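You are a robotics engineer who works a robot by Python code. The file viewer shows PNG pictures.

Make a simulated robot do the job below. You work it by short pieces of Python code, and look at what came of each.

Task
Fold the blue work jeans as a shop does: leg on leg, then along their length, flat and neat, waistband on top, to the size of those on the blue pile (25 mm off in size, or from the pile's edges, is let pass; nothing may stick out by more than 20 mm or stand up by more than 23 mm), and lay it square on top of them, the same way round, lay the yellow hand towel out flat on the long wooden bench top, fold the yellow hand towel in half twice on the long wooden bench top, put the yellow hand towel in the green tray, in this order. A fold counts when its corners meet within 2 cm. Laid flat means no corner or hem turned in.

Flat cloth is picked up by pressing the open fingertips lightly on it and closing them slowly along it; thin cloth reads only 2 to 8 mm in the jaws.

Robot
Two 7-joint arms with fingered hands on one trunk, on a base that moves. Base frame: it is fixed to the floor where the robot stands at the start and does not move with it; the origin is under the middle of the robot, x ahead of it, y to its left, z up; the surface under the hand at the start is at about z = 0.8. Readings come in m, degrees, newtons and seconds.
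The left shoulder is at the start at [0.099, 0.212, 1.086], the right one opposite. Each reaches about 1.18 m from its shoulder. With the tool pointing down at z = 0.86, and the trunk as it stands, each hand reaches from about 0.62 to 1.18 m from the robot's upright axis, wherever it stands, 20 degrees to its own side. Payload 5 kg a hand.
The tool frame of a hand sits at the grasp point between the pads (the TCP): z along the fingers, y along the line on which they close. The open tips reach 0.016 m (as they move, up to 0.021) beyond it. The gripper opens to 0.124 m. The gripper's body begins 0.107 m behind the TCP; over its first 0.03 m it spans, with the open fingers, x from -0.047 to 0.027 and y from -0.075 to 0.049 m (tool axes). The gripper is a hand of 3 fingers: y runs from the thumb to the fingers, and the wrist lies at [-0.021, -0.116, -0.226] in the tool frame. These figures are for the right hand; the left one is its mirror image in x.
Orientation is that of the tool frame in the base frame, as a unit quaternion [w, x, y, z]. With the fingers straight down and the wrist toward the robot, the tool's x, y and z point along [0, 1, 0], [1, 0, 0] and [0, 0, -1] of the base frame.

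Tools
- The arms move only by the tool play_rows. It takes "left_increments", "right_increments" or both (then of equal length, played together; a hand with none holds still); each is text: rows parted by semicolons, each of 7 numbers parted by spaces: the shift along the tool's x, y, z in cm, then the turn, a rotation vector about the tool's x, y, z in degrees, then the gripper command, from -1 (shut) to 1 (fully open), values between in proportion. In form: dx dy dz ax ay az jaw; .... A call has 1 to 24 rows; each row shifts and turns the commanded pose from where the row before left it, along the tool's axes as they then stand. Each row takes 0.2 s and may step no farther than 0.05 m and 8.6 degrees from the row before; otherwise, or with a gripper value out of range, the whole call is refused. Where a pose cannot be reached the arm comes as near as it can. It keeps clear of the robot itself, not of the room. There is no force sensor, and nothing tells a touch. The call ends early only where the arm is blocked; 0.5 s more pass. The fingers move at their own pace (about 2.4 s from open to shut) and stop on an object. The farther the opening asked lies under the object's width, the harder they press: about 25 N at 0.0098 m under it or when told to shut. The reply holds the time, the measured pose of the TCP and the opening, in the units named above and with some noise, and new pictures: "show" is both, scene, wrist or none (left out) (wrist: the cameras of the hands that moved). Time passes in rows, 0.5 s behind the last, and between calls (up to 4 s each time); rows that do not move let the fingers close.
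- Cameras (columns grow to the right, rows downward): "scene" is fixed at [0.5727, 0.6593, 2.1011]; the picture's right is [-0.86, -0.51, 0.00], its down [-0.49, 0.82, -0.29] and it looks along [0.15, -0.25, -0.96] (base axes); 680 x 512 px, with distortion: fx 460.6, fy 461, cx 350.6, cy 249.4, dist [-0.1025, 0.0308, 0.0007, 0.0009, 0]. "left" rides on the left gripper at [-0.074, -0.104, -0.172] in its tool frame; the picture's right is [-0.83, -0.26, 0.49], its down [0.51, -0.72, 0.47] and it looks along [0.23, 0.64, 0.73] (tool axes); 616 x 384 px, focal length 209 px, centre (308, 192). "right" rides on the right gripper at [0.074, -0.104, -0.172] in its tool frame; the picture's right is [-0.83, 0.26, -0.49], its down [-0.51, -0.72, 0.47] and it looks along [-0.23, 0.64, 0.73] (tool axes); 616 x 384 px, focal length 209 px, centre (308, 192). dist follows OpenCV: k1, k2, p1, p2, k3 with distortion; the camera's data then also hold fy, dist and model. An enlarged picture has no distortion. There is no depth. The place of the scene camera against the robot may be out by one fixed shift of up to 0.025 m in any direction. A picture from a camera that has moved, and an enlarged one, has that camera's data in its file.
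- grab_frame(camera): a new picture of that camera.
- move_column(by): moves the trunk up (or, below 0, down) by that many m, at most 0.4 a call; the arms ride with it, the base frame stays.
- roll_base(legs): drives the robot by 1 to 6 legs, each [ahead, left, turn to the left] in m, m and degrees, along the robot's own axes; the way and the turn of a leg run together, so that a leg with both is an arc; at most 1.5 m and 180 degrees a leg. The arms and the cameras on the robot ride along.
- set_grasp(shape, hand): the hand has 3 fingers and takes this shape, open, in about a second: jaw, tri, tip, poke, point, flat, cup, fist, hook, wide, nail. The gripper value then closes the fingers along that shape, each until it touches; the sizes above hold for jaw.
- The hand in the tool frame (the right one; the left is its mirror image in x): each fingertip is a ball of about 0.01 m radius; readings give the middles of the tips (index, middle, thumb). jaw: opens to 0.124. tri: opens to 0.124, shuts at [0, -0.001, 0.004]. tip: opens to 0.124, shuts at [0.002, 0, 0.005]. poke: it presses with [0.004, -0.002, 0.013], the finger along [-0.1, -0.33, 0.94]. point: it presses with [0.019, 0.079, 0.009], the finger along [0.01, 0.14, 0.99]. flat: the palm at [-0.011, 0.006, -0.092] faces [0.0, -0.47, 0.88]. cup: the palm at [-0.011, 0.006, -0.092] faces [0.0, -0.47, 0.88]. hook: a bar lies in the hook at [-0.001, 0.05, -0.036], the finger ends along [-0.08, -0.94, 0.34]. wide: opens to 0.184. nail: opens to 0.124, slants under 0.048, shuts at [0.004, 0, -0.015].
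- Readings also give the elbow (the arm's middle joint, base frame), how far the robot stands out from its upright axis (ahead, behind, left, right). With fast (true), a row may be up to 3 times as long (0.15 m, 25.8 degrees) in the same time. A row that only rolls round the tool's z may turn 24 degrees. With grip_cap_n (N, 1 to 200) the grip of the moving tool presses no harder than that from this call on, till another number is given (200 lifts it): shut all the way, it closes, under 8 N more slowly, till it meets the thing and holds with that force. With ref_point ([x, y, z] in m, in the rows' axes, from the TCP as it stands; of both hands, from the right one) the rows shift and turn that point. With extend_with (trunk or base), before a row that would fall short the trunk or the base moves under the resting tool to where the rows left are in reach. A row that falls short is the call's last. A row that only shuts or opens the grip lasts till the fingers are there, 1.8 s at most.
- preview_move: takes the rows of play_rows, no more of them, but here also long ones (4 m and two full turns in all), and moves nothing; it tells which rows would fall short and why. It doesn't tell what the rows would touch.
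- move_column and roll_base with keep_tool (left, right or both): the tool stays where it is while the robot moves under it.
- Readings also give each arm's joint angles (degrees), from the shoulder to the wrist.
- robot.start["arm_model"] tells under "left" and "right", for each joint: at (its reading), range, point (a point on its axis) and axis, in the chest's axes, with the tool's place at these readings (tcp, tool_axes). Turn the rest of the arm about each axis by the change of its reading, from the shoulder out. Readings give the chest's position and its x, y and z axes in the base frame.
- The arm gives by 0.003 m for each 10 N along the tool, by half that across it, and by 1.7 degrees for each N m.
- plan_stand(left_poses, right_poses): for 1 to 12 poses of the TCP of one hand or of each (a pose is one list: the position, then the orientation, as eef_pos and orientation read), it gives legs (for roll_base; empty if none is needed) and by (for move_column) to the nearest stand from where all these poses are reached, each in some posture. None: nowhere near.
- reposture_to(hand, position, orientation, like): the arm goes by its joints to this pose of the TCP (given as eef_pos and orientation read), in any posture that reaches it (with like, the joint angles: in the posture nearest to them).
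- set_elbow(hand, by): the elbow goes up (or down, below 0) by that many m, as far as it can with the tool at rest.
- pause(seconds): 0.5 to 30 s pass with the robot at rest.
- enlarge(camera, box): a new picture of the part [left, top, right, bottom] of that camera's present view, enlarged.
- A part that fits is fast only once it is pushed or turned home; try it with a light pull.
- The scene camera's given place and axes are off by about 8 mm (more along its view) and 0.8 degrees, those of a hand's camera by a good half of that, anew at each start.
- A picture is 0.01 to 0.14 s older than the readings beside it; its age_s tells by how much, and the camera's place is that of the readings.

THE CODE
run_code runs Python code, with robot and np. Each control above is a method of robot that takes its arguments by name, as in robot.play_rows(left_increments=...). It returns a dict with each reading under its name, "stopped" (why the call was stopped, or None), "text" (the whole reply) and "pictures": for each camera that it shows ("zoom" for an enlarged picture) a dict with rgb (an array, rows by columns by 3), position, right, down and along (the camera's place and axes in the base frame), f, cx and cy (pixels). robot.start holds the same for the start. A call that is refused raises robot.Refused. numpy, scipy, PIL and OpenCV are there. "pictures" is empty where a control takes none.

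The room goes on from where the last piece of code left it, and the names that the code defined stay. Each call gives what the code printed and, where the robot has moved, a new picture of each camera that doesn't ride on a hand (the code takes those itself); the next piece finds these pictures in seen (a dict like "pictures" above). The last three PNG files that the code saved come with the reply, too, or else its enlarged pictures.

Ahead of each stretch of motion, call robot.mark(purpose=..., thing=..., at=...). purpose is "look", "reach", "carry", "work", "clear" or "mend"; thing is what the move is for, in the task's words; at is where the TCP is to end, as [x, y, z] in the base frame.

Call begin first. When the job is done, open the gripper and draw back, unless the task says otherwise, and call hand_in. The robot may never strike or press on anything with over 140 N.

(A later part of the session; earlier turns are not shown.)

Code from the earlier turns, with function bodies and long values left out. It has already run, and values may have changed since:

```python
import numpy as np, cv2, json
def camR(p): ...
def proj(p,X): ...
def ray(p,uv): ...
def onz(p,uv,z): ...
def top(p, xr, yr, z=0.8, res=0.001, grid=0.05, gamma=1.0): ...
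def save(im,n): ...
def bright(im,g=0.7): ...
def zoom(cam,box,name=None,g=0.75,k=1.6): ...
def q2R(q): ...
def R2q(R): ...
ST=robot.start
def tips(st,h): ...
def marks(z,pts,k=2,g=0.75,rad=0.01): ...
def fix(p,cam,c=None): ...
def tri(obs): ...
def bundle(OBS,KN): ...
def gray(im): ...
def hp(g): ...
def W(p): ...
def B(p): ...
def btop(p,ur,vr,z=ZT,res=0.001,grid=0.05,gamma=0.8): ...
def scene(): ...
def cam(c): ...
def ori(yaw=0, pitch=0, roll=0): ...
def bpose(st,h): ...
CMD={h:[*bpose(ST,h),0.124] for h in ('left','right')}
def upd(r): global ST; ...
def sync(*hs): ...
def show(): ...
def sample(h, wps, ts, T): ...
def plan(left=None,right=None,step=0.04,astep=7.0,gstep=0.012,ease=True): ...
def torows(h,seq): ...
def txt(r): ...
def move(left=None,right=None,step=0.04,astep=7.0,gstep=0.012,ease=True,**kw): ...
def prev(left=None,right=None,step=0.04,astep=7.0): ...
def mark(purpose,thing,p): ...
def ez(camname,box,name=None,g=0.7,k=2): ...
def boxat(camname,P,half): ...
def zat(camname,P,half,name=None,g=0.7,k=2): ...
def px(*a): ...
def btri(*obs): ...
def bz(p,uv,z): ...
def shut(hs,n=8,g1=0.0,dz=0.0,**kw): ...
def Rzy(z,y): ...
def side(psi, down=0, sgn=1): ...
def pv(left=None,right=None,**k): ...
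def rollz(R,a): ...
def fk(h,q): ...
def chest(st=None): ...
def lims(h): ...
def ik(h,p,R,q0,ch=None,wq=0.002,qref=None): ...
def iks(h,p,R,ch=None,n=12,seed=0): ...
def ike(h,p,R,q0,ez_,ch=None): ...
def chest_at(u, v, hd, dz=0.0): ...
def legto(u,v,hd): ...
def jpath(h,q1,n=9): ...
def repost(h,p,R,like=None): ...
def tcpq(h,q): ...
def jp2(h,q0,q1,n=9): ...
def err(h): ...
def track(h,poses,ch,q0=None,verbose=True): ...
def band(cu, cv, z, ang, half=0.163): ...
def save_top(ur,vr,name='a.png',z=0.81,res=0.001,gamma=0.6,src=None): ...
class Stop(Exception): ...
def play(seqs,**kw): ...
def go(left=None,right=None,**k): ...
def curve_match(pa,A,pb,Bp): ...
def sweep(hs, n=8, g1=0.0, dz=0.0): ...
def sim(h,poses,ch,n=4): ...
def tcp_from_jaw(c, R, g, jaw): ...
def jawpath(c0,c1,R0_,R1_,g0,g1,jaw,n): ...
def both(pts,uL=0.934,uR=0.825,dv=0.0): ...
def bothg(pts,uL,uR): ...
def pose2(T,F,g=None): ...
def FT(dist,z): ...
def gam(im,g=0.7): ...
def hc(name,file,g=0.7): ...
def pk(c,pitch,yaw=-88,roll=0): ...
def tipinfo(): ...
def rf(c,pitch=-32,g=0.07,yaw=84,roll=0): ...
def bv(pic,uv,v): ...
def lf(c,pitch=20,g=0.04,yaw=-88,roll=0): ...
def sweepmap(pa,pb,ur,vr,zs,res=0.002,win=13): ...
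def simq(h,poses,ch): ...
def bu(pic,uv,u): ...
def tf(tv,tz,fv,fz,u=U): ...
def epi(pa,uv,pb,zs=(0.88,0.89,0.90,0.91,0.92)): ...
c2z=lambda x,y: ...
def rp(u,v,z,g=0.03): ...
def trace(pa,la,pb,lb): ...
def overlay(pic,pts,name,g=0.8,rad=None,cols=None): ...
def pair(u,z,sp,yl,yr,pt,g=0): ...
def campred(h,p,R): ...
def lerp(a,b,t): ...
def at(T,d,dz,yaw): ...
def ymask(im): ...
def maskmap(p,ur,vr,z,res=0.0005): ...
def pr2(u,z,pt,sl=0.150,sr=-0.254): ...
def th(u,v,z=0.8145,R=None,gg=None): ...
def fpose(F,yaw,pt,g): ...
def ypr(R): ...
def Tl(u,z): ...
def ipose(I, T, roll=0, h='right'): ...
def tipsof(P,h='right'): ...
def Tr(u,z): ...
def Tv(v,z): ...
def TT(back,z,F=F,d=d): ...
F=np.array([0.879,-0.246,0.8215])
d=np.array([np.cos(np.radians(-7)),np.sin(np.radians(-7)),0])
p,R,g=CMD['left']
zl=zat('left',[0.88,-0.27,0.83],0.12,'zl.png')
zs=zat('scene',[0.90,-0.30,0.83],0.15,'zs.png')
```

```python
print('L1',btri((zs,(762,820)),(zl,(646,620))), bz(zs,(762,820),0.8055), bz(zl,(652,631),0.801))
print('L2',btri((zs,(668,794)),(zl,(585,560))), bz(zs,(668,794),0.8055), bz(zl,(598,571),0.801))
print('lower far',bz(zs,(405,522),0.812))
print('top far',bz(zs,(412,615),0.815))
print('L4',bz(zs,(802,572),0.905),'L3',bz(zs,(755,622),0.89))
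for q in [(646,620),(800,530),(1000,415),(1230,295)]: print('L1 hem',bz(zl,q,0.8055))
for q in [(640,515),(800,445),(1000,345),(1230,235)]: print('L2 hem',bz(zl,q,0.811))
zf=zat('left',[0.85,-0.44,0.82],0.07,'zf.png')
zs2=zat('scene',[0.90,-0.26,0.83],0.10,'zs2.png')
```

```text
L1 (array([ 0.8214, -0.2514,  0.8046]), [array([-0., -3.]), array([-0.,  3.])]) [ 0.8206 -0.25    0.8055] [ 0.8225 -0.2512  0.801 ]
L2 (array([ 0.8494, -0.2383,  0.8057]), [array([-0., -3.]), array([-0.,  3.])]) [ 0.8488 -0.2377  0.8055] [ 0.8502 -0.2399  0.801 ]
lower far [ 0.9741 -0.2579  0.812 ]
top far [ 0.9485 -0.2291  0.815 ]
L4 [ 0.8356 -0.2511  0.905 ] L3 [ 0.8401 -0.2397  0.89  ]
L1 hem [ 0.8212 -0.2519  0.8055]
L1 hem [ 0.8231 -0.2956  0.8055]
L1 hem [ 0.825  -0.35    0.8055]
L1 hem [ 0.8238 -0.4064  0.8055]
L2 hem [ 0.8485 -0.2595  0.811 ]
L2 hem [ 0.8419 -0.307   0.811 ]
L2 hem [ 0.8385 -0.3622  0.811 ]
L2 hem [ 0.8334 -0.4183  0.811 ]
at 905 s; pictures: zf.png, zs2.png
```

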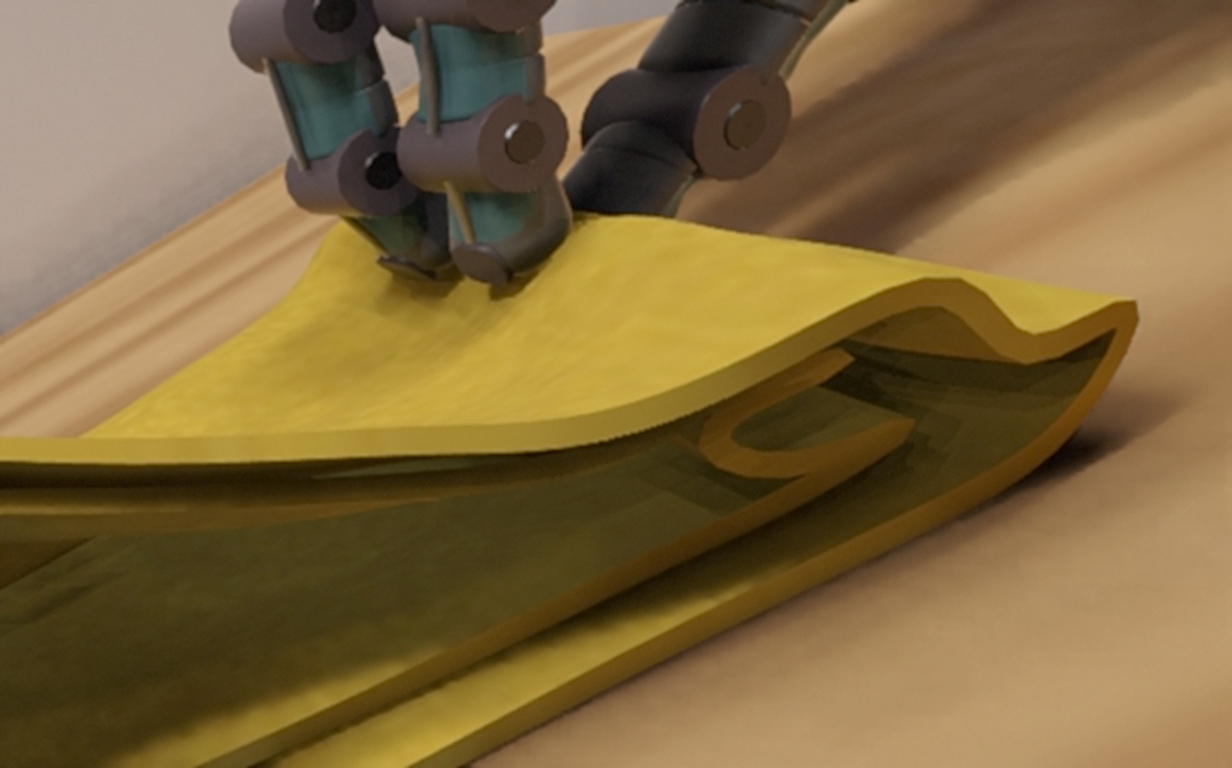

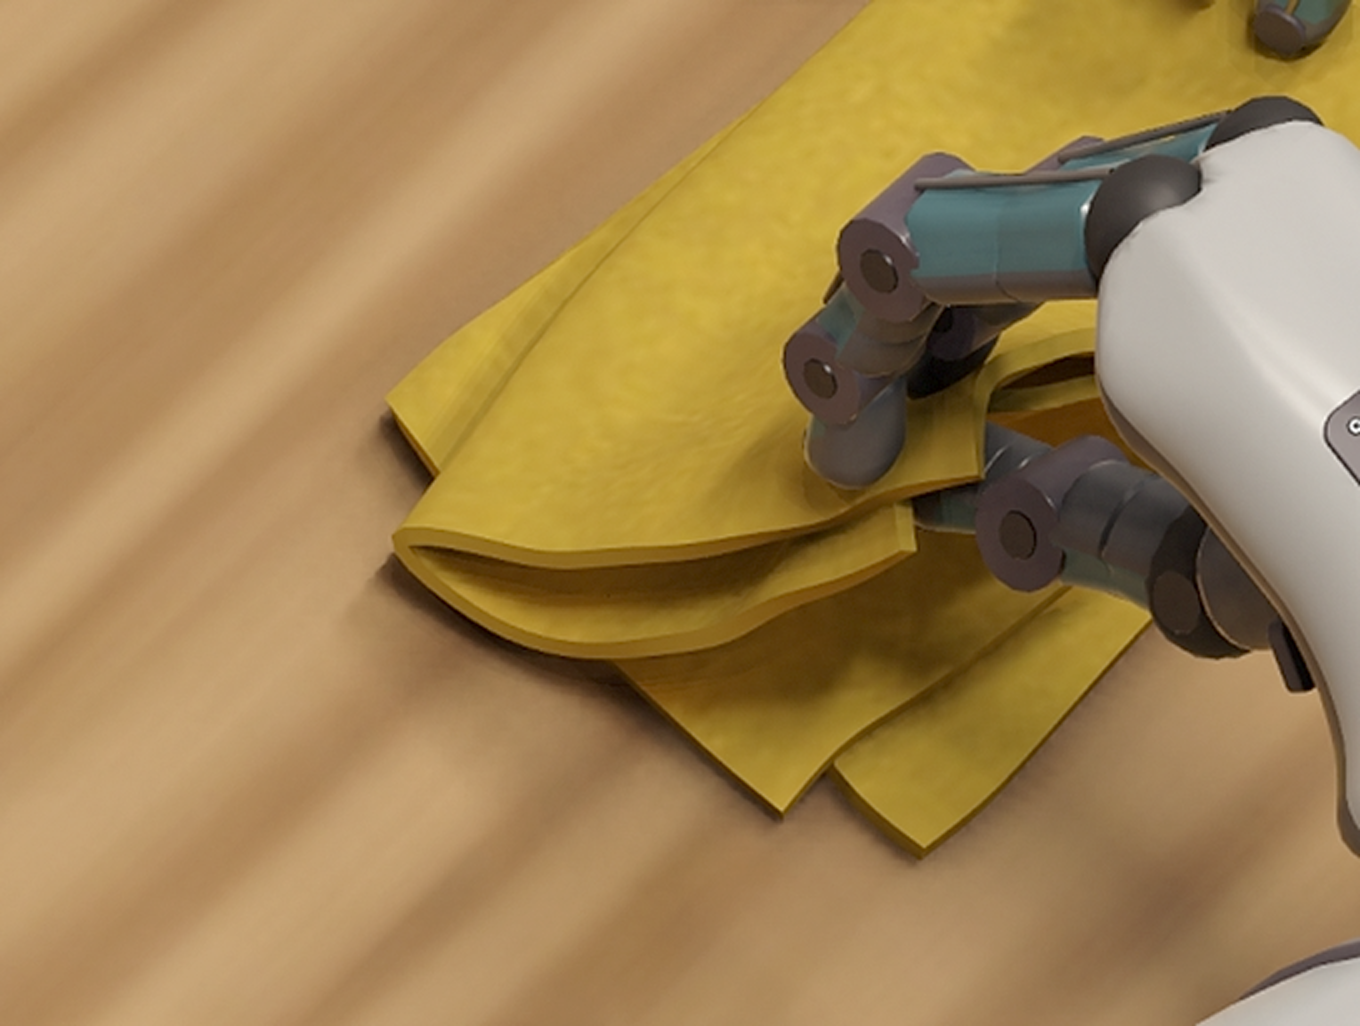

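```python
P=(np.array([0.856,-0.315,0.985]),ori(-22,42),0.0)
print(pv(left=[P]))
mark('mend','yellow hand towel, top half',P[0])
go(left=[(np.array([0.851,-0.278,0.945]),ori(-15,42),0.0),P],step=0.015,astep=5)
show()
pl=hc('left','l.png'); zl=zat('left',[0.90,-0.27,0.82],0.11,'zl.png'); zs=zat('scene',[0.90,-0.29,0.83],0.13,'zs.png')
```

```text
4 rows: every row is in reach
left p [ 0.8565 -0.3143  0.9861] err [0.5 0.7 1.1] ang 0.4 open 0.0048 q [113.7, 12.7, -95.1, 106.7, 1.3, -71.9, 90.8] elb [0.64 0.24 1.11]
right p [ 0.8881 -0.4531  0.8437] err [ 0.1 -1.1 -1.3] ang 0.3 open 0.0105 q [91.2, 45.4, -55.3, 40.1, 142.4, -99.9, -100.9] elb [ 0.5  -0.58  1.02]
base [ 0.0916 -0.0534] 0.7000000000000011 trunk [-0.374, 0.189] t 907.3 stopped None
at 908 s; pictures: scene, l.png, zl.png, zs.png
```

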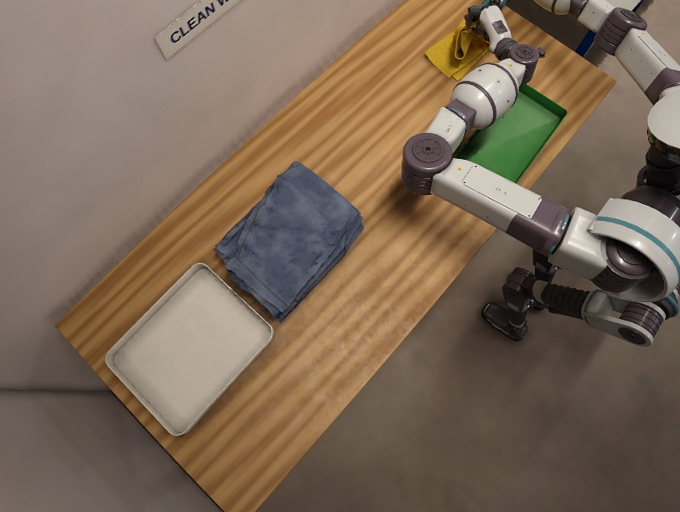

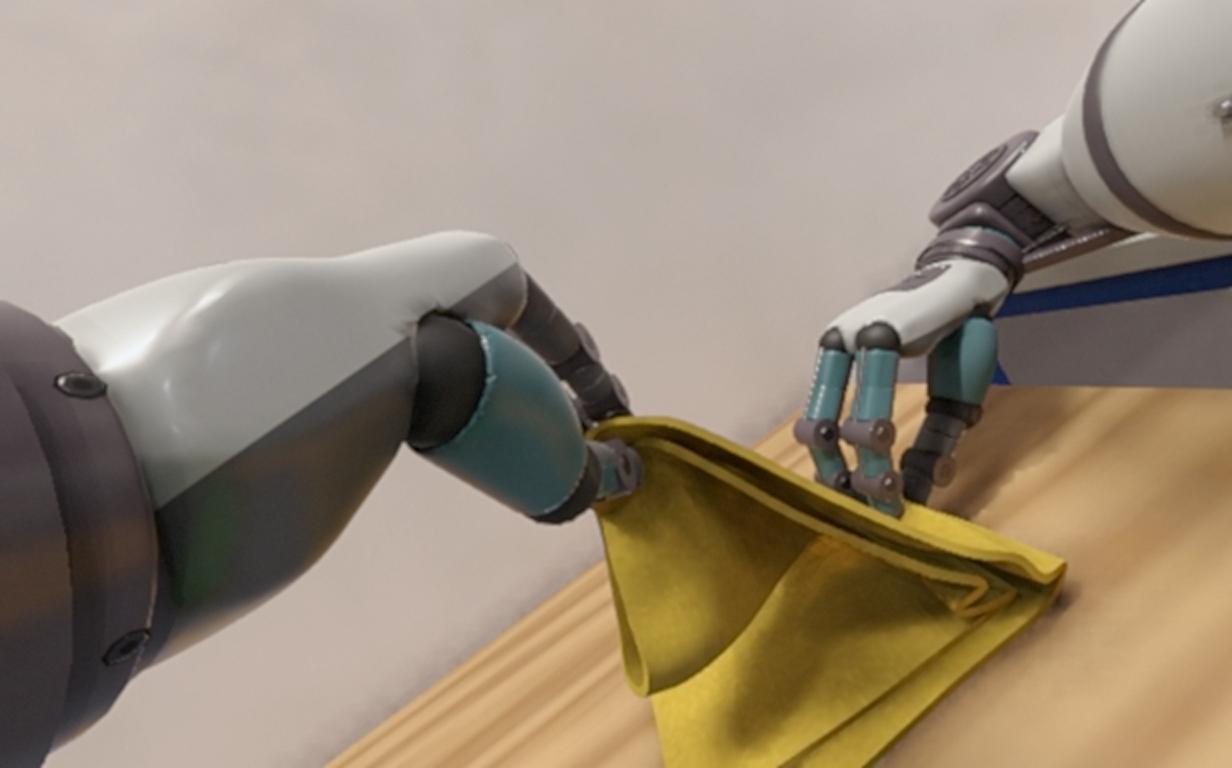

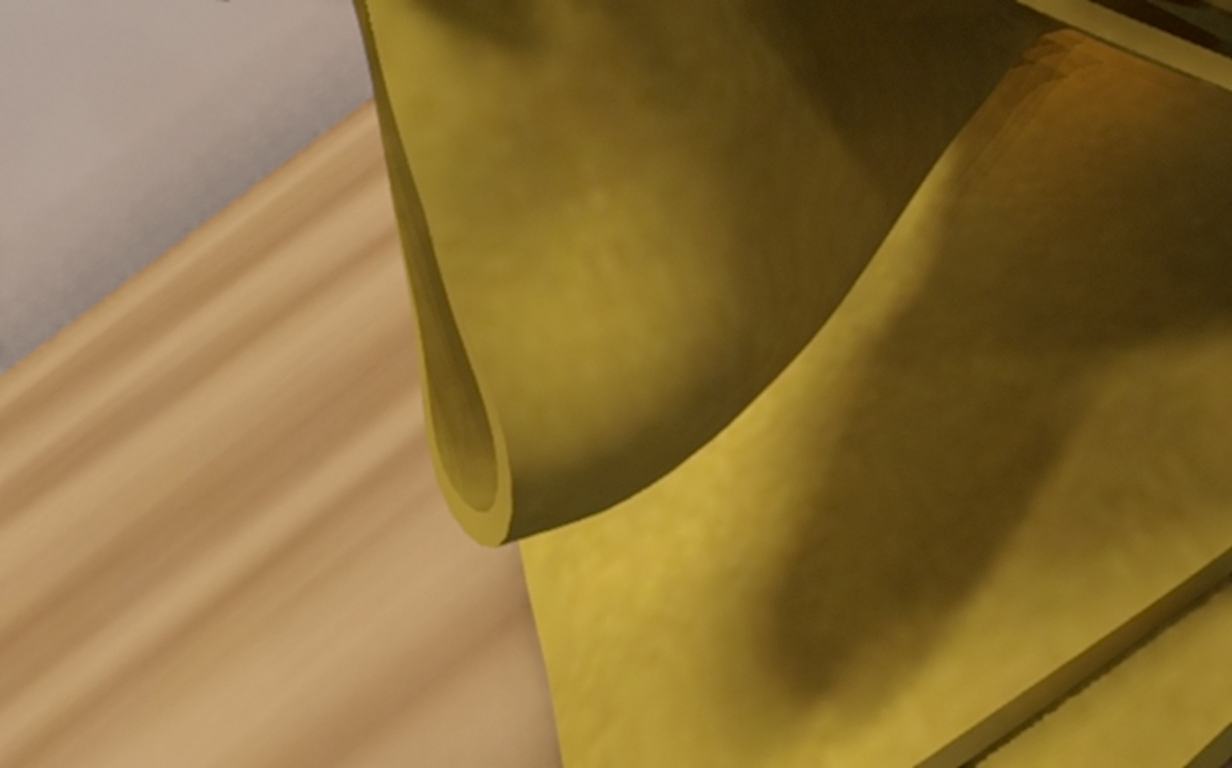

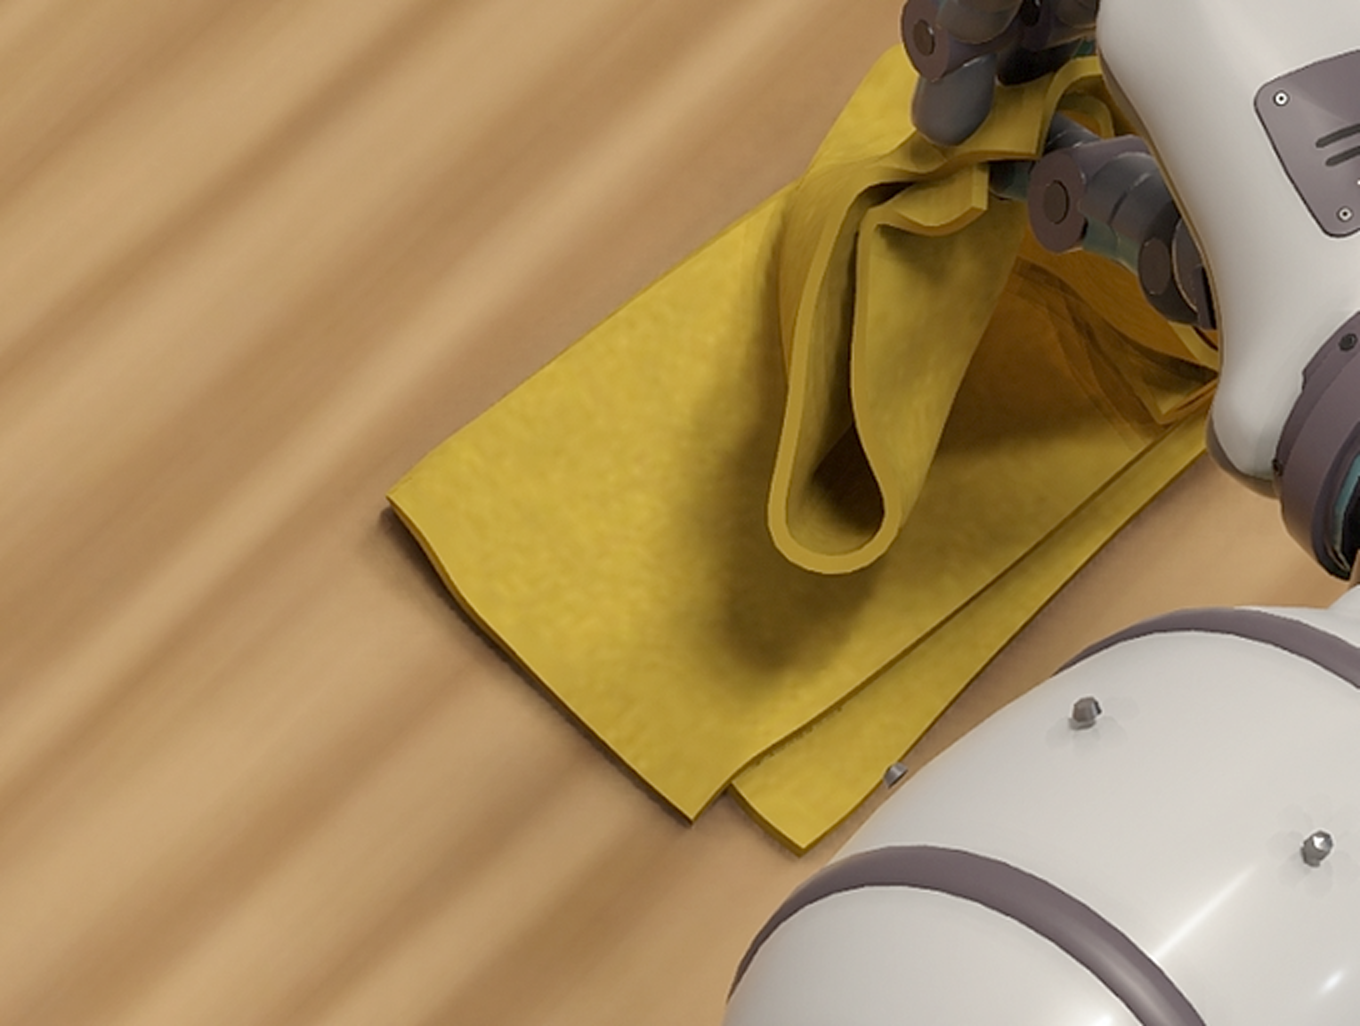

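```python
zs3=zat('scene',[0.955,-0.262,0.81],0.05,'zs3.png',g=0.55)
for q in [(388,495),(445,440),(480,610),(692,820),(732,785),(802,850),(600,320),(790,190)]: print(q,bz(zs,q,0.808).round(4))
print(np.array([B(t) for t in tips(ST,'left')]))
```

```text
(388, 495) [ 0.9766 -0.2627  0.808 ]
(445, 440) [ 0.9764 -0.2877  0.808 ]
(480, 610) [ 0.9337 -0.2499  0.808 ]
(692, 820) [ 0.848  -0.2351  0.808 ]
(732, 785) [ 0.8469 -0.2513  0.808 ]
(802, 850) [ 0.8199 -0.2475  0.808 ]
(600, 320) [ 0.9697 -0.3486  0.808 ]
(790, 190) [ 0.9577 -0.4199  0.808 ]
[[ 0.8665 -0.3281  0.9917]
 [ 0.8714 -0.3037  0.9891]
 [ 0.8508 -0.3141  0.9789]]
at 908 s; pictures: zs3.png
```

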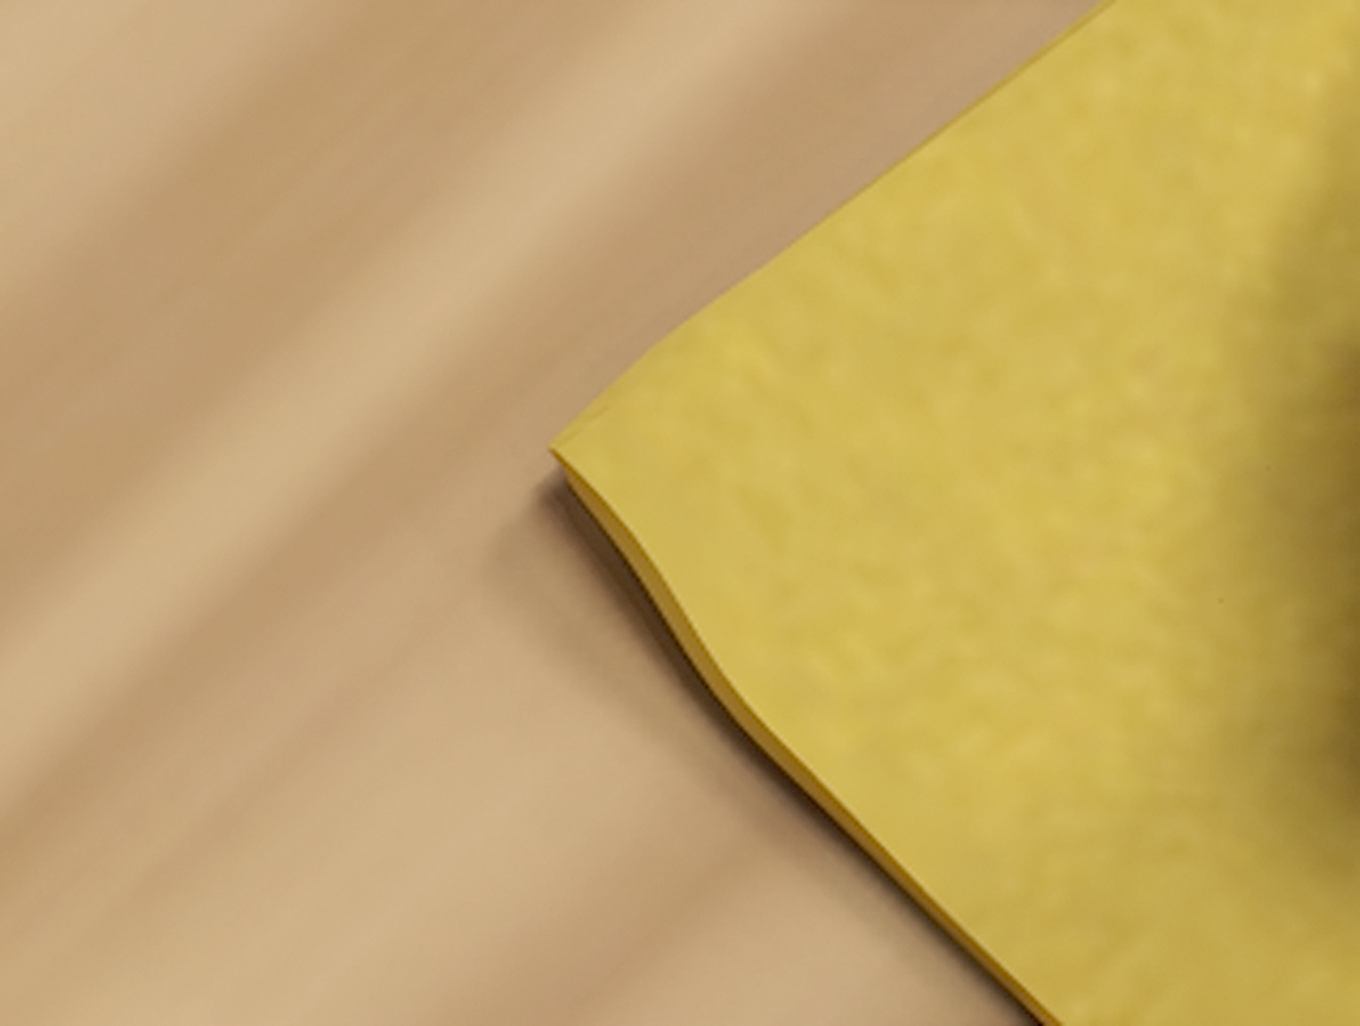

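```python
print(B([0,0,0]), ST['chest'] if 'chest' in ST else [k for k in ST if 'chest' in k])
Rw=[(np.array([0.884,-0.425,0.93]),ori(92,32),0.0),(np.array([0.87,-0.36,1.03]),ori(90,20),0.0),(np.array([0.84,-0.27,1.13]),ori(88,8),0.0)]
Lw=[(np.array([0.842,-0.255,1.02]),ori(-18,42),0.0),(np.array([0.82,-0.175,1.06]),ori(-14,42),0.0),(np.array([0.785,-0.085,1.10]),ori(-10,42),0.0)]
for a,b in zip(Rw,Lw): print(np.linalg.norm(a[0]-b[0]).round(3))
print(pv(left=Lw,right=Rw))
print(simq('right',[(p,R) for p,R,g in Rw],chest())[0]); print(simq('left',[(p,R) for p,R,g in Lw],chest())[0])
```

```text
[0. 0. 0.] ['chest position', 'chest axes']
0.197
0.194
0.195
10 rows: every row is in reach
   r [ 0.88 -0.42  0.93] [ 88.  48. -40.  59. 129. -95. -84.] e 0.000 m 19 elb [ 0.47 -0.6   1.02] wr [ 0.91 -0.64  1.06]
   r [ 0.87 -0.36  1.03] [ 133.   58. -106.   76.  155.  -73.  -84.] e 0.000 m 9 elb [ 0.46 -0.65  1.23] wr [ 0.89 -0.55  1.2 ]
   r [ 0.84 -0.27  1.13] [130.  54. -84.  87. 130. -76. -54.] e 0.000 m 33 elb [ 0.48 -0.63  1.23] wr [ 0.86 -0.42  1.34]

   l [ 0.84 -0.26  1.02] [ 129.   16. -106.  115.    8.  -76.  104.] e 0.000 m 29 elb [0.64 0.26 1.23] wr [ 0.62 -0.16  1.11]
   l [ 0.82 -0.18  1.06] [ 129.   26. -102.  124.   10.  -81.   99.] e 0.000 m 19 elb [0.61 0.34 1.23] wr [ 0.6  -0.1   1.15]
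   l [ 0.78 -0.08  1.1 ] [129.  36. -96. 134.  14. -86.  95.] e 0.000 m 9 elb [0.57 0.42 1.23] wr [ 0.56 -0.02  1.19]

at 908 s; pictures: scene
```

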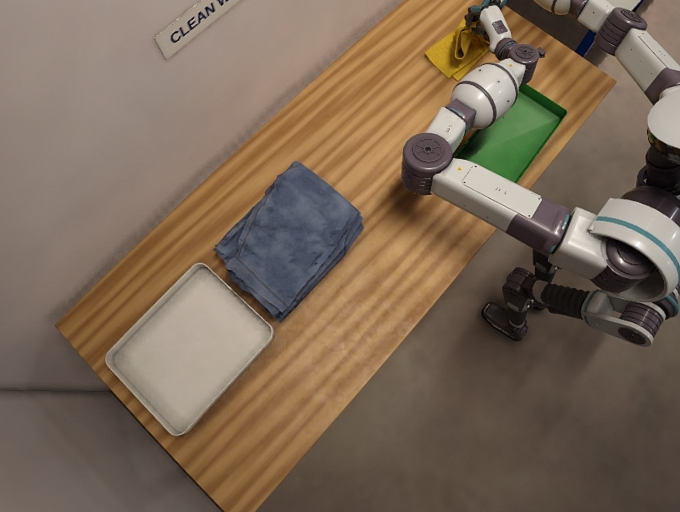

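```python
mark('mend','yellow hand towel, lower half',Rw[-1][0])
go(left=Lw,right=Rw,step=0.025,astep=5)
show()
pl=hc('left','l.png'); pr=hc('right','r.png'); zs=zat('scene',[0.83,-0.22,1.0],0.2,'zs.png')
```

```text
left p [ 0.7873 -0.0823  1.0993] err [ 2.3  2.7 -0.7] ang 0.3 open 0.0044 q [121.7, 37.1, -89.0, 134.0, 12.3, -86.4, 88.7] elb [0.57 0.42 1.18]
right p [ 0.8424 -0.2686  1.1285] err [ 2.4  1.4 -1.5] ang 0.2 open 0.008 q [116.2, 51.8, -63.2, 87.1, 120.5, -83.3, -48.3] elb [ 0.5  -0.62  1.17]
base [ 0.0916 -0.0535] 0.7000000000000011 trunk [-0.374, 0.189] t 911.3 stopped None
at 915 s; pictures: scene, l.png, r.png, zs.png
```

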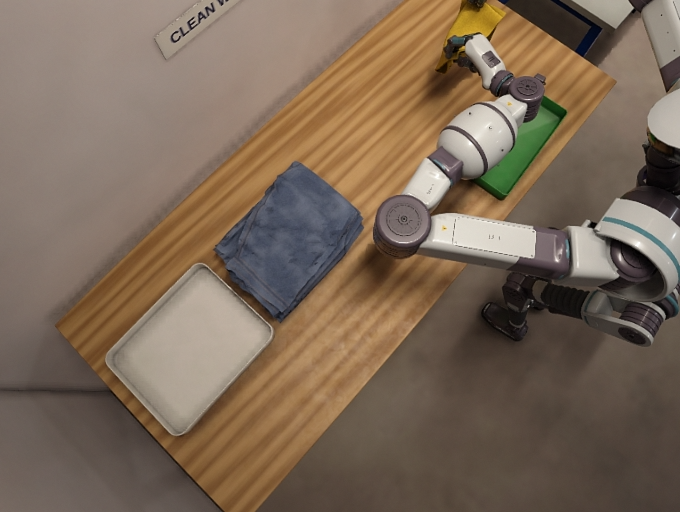

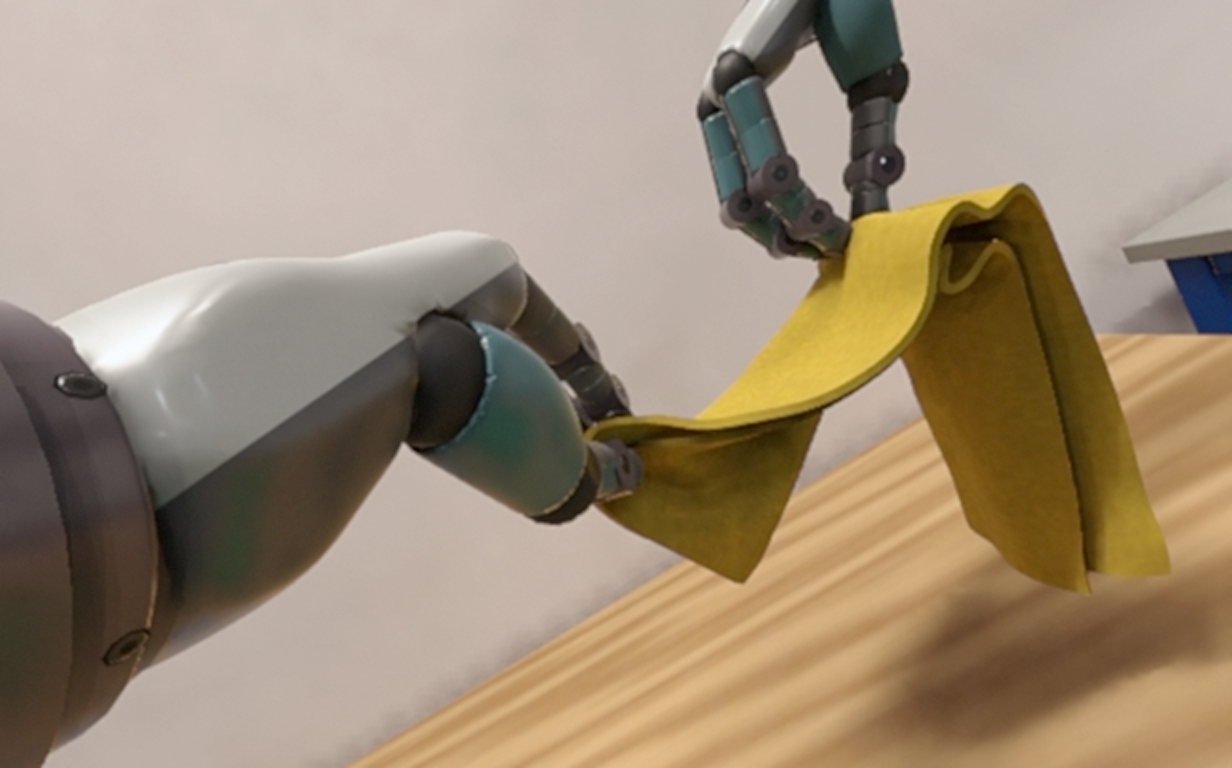

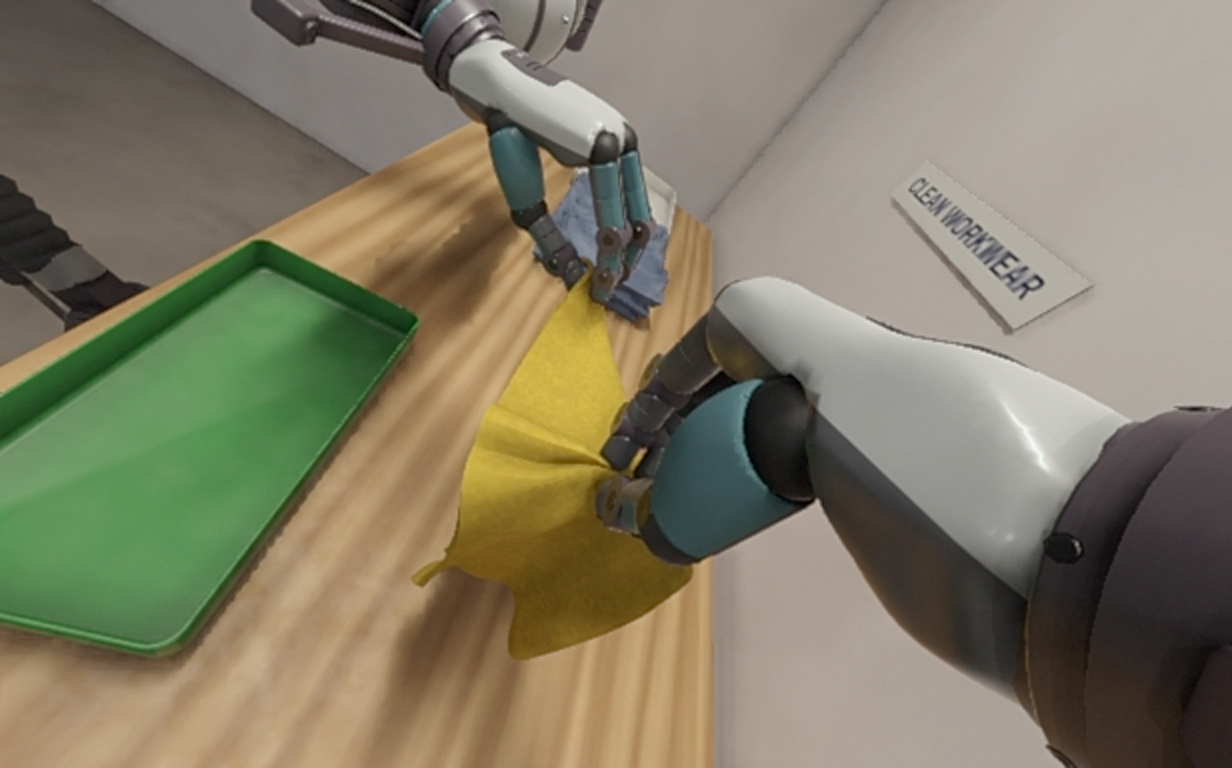

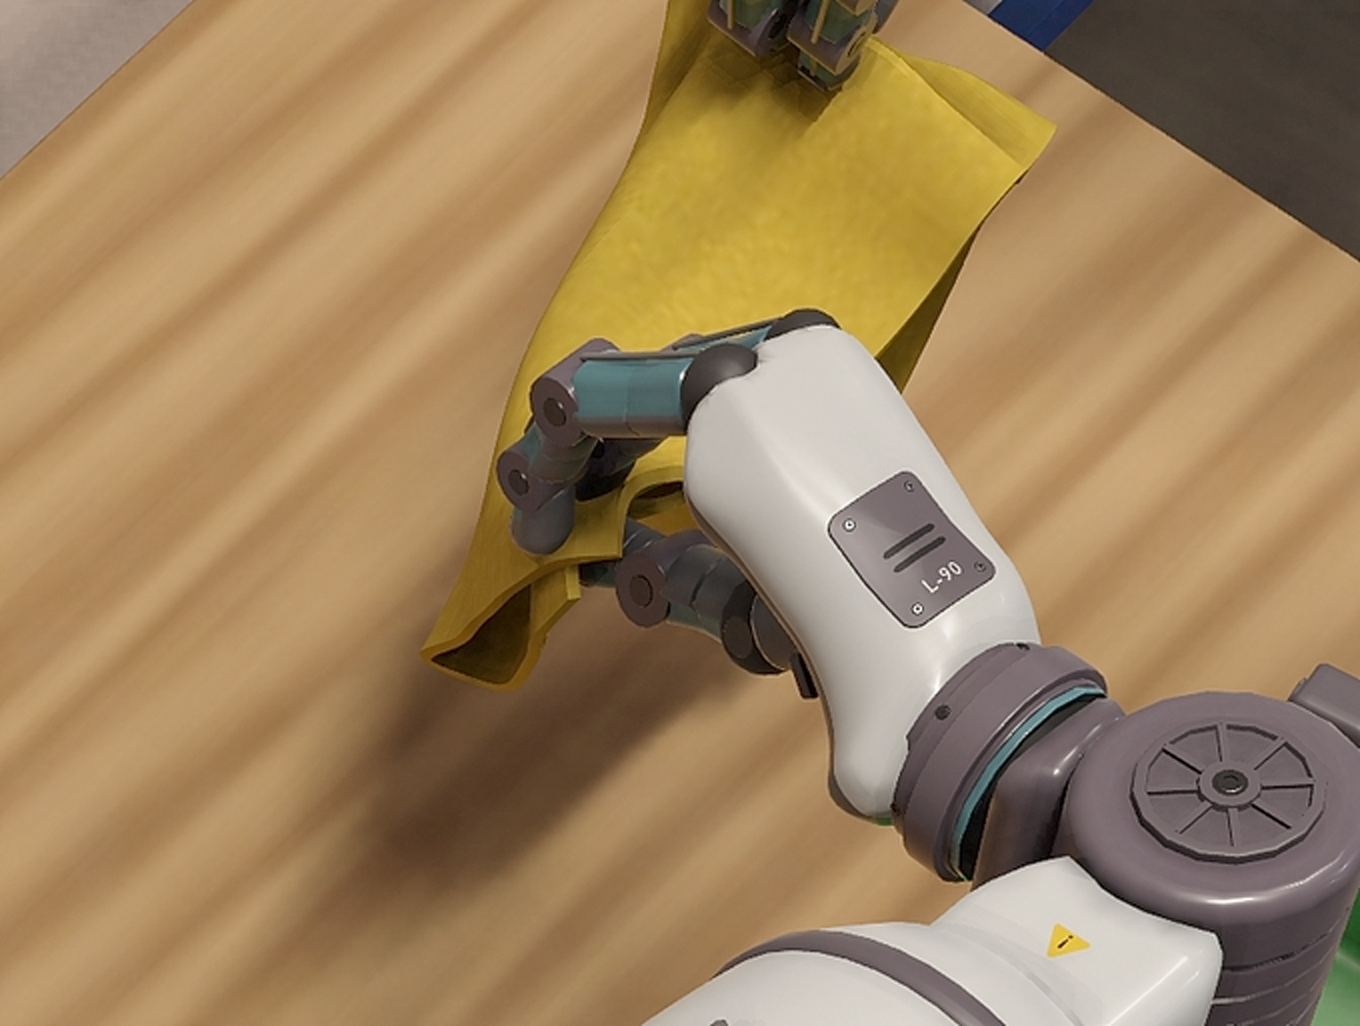

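```python
zl=ez('left',[450,200,616,310],'zl.png'); zr=ez('right',[190,225,370,340],'zr.png'); zf=ez('left',[420,70,540,160],'zf.png')
print(np.array([B(t) for t in tips(ST,'right')]))
```

```text
[[ 0.8342 -0.2561  1.1263]
 [ 0.8583 -0.2556  1.1269]
 [ 0.841  -0.2802  1.1243]]
at 915 s; pictures: zl.png, zr.png, zf.png
```

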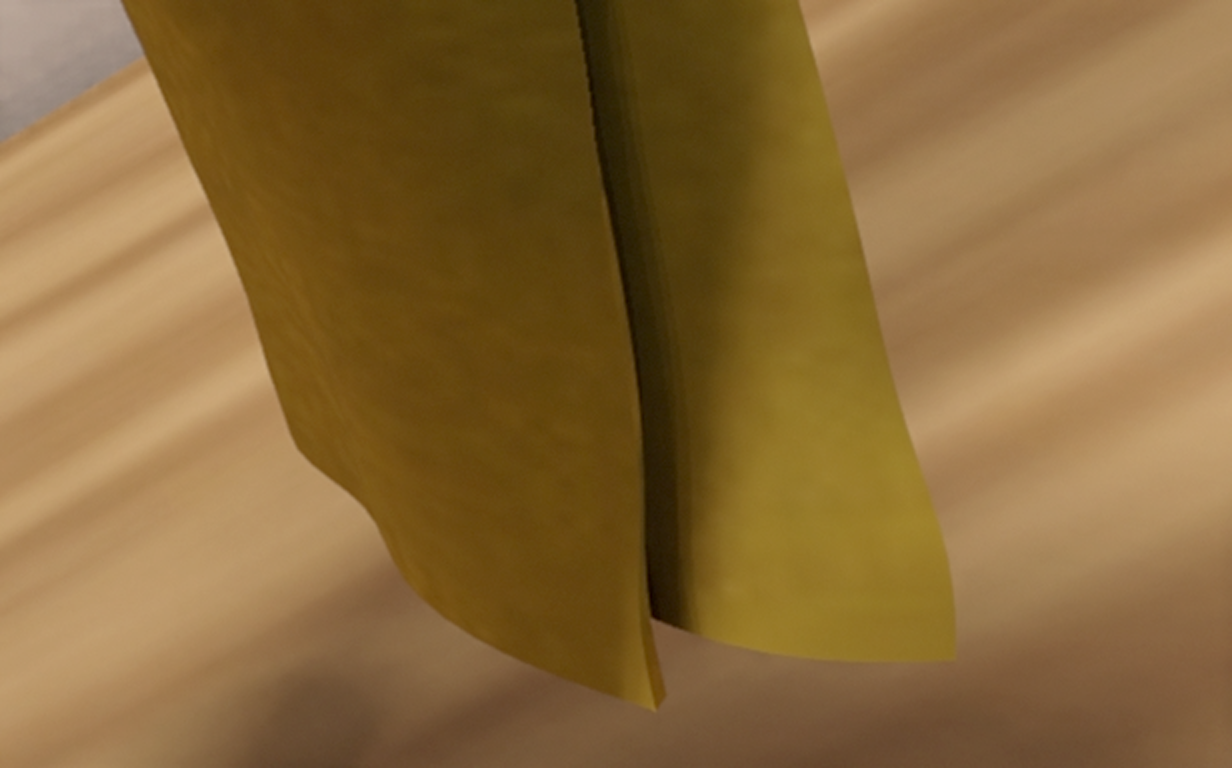

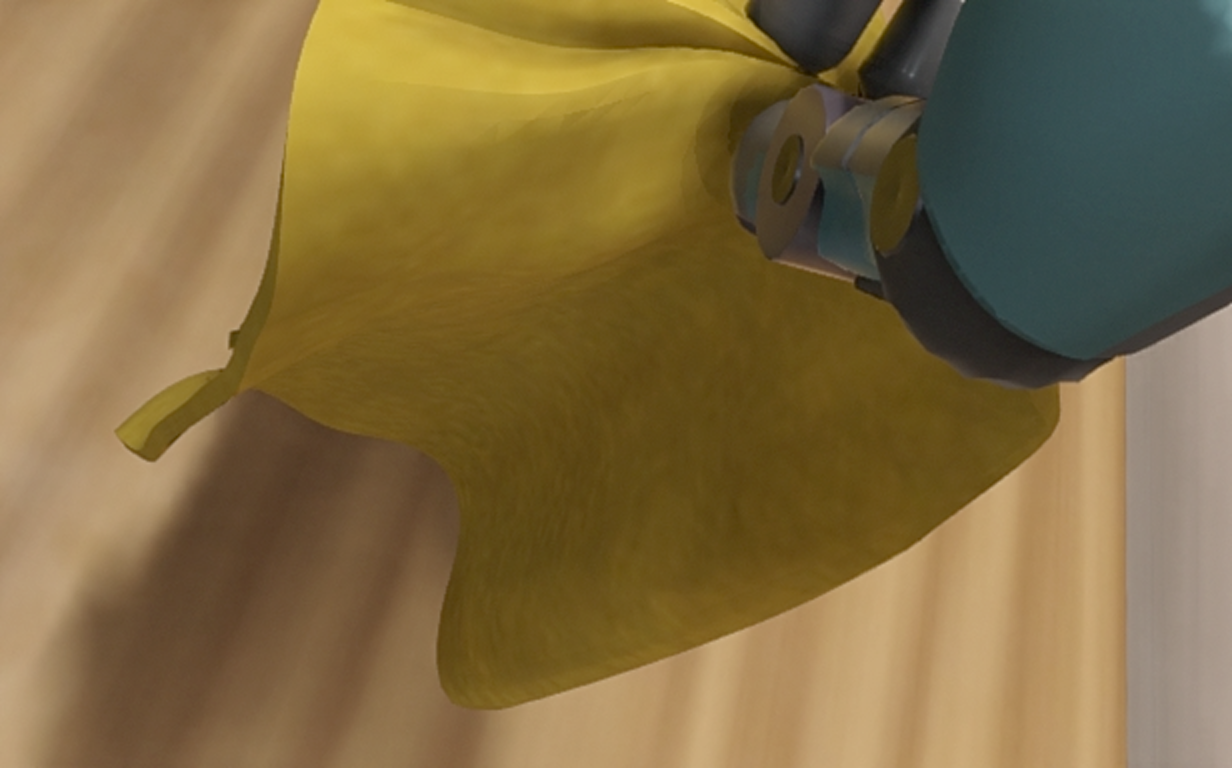

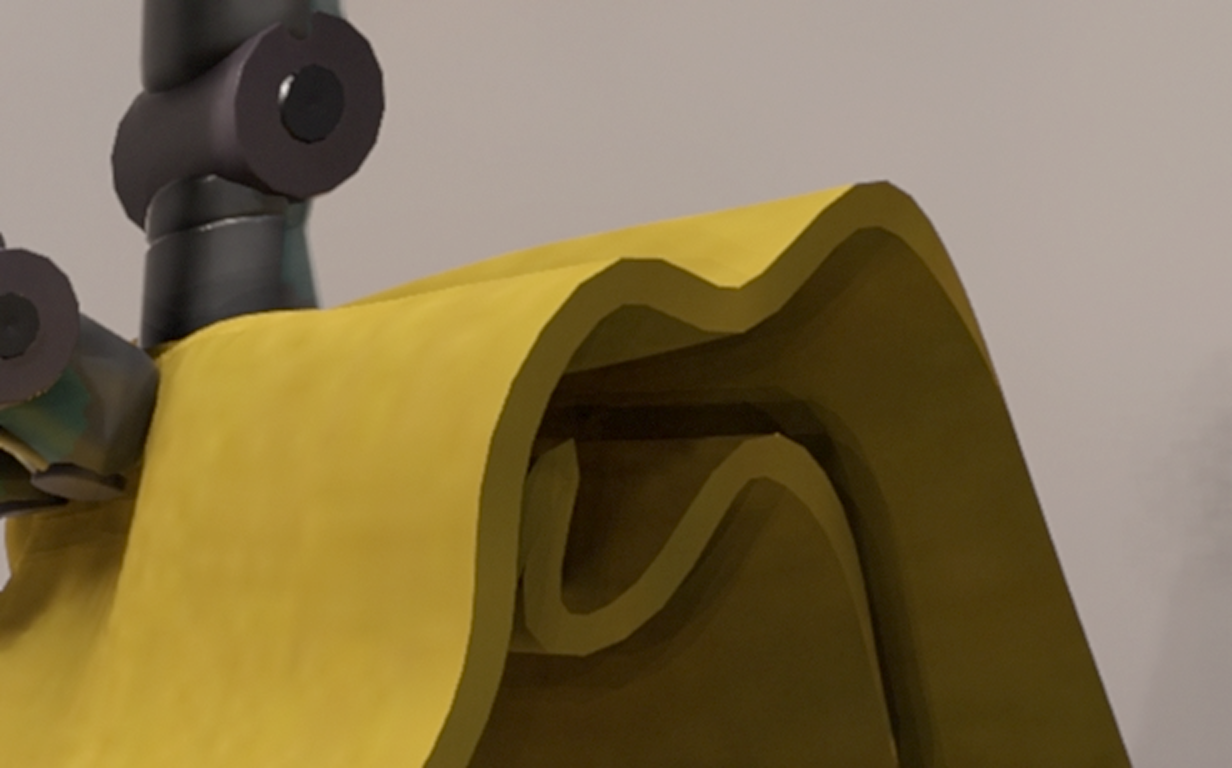

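```python
print('L1',btri((zl,(955,660)),(zr,(135,447))))
print('L2?',btri((zl,(660,705)),(zr,(235,338))))
print('far',btri((zl,(298,447)),(zr,(470,700))))
print('L1 end edge'); trace(zr,[(250,392),(340,430),(430,452),(458,510),(438,650)],zl,[(955,660),(800,655),(655,617),(500,540),(400,480),(300,447)])
print('L1 hem'); trace(zr,[(205,385),(240,370),(268,280),(285,130)],zl,[(955,660),(945,550),(900,410),(850,200),(800,0)])
for z in (0.87,0.88,0.89,0.90): print(z,bz(zl,(660,705),z))
print(B(pl['position']),B(pr['position']))
```

```text
L1 (array([ 0.786 , -0.2814,  0.8872]), [array([-43.,  -9.]), array([-18.,   6.])])
L2? (array([ 0.7974, -0.2493,  0.8897]), [array([-25.,  -7.]), array([-11.,   4.])])
far (array([ 0.914 , -0.2885,  0.8419]), [array([50.,  9.]), array([ 31., -20.])])
L1 end edge
(250, 392) [ 0.8082 -0.2604  0.8958] 1.0 [611. 595.]
(340, 430) [ 0.8338 -0.2604  0.8949] 2.0 [464. 519.]
(430, 452) [ 0.8583 -0.2577  0.8958] 0.0 [336. 459.]
(458, 510) [ 0.8742 -0.2644  0.8824] 3.4 [329. 456.]
(438, 650) [ 0.8924 -0.2876  0.8452] 0.0 [421. 493.]
L1 hem
(205, 385) [ 0.7832 -0.2992  0.9963] 86.7 [800.   0.]
(240, 370) [ 0.7851 -0.297   0.9976] 139.7 [800.   0.]
(268, 280) [ 0.7785 -0.286   1.0069] 207.1 [800.   0.]
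(285, 130) [ 0.7643 -0.268   1.0226] 287.4 [800.   0.]
0.87 [ 0.8104 -0.2603  0.87  ]
0.88 [ 0.8024 -0.2553  0.88  ]
0.89 [ 0.7945 -0.2504  0.89  ]
0.9 [ 0.7866 -0.2455  0.9   ]
[ 0.5848 -0.1203  1.1545] [ 0.7583 -0.3915  1.2876]
at 915 s; pictures: none, as the robot has not moved
```

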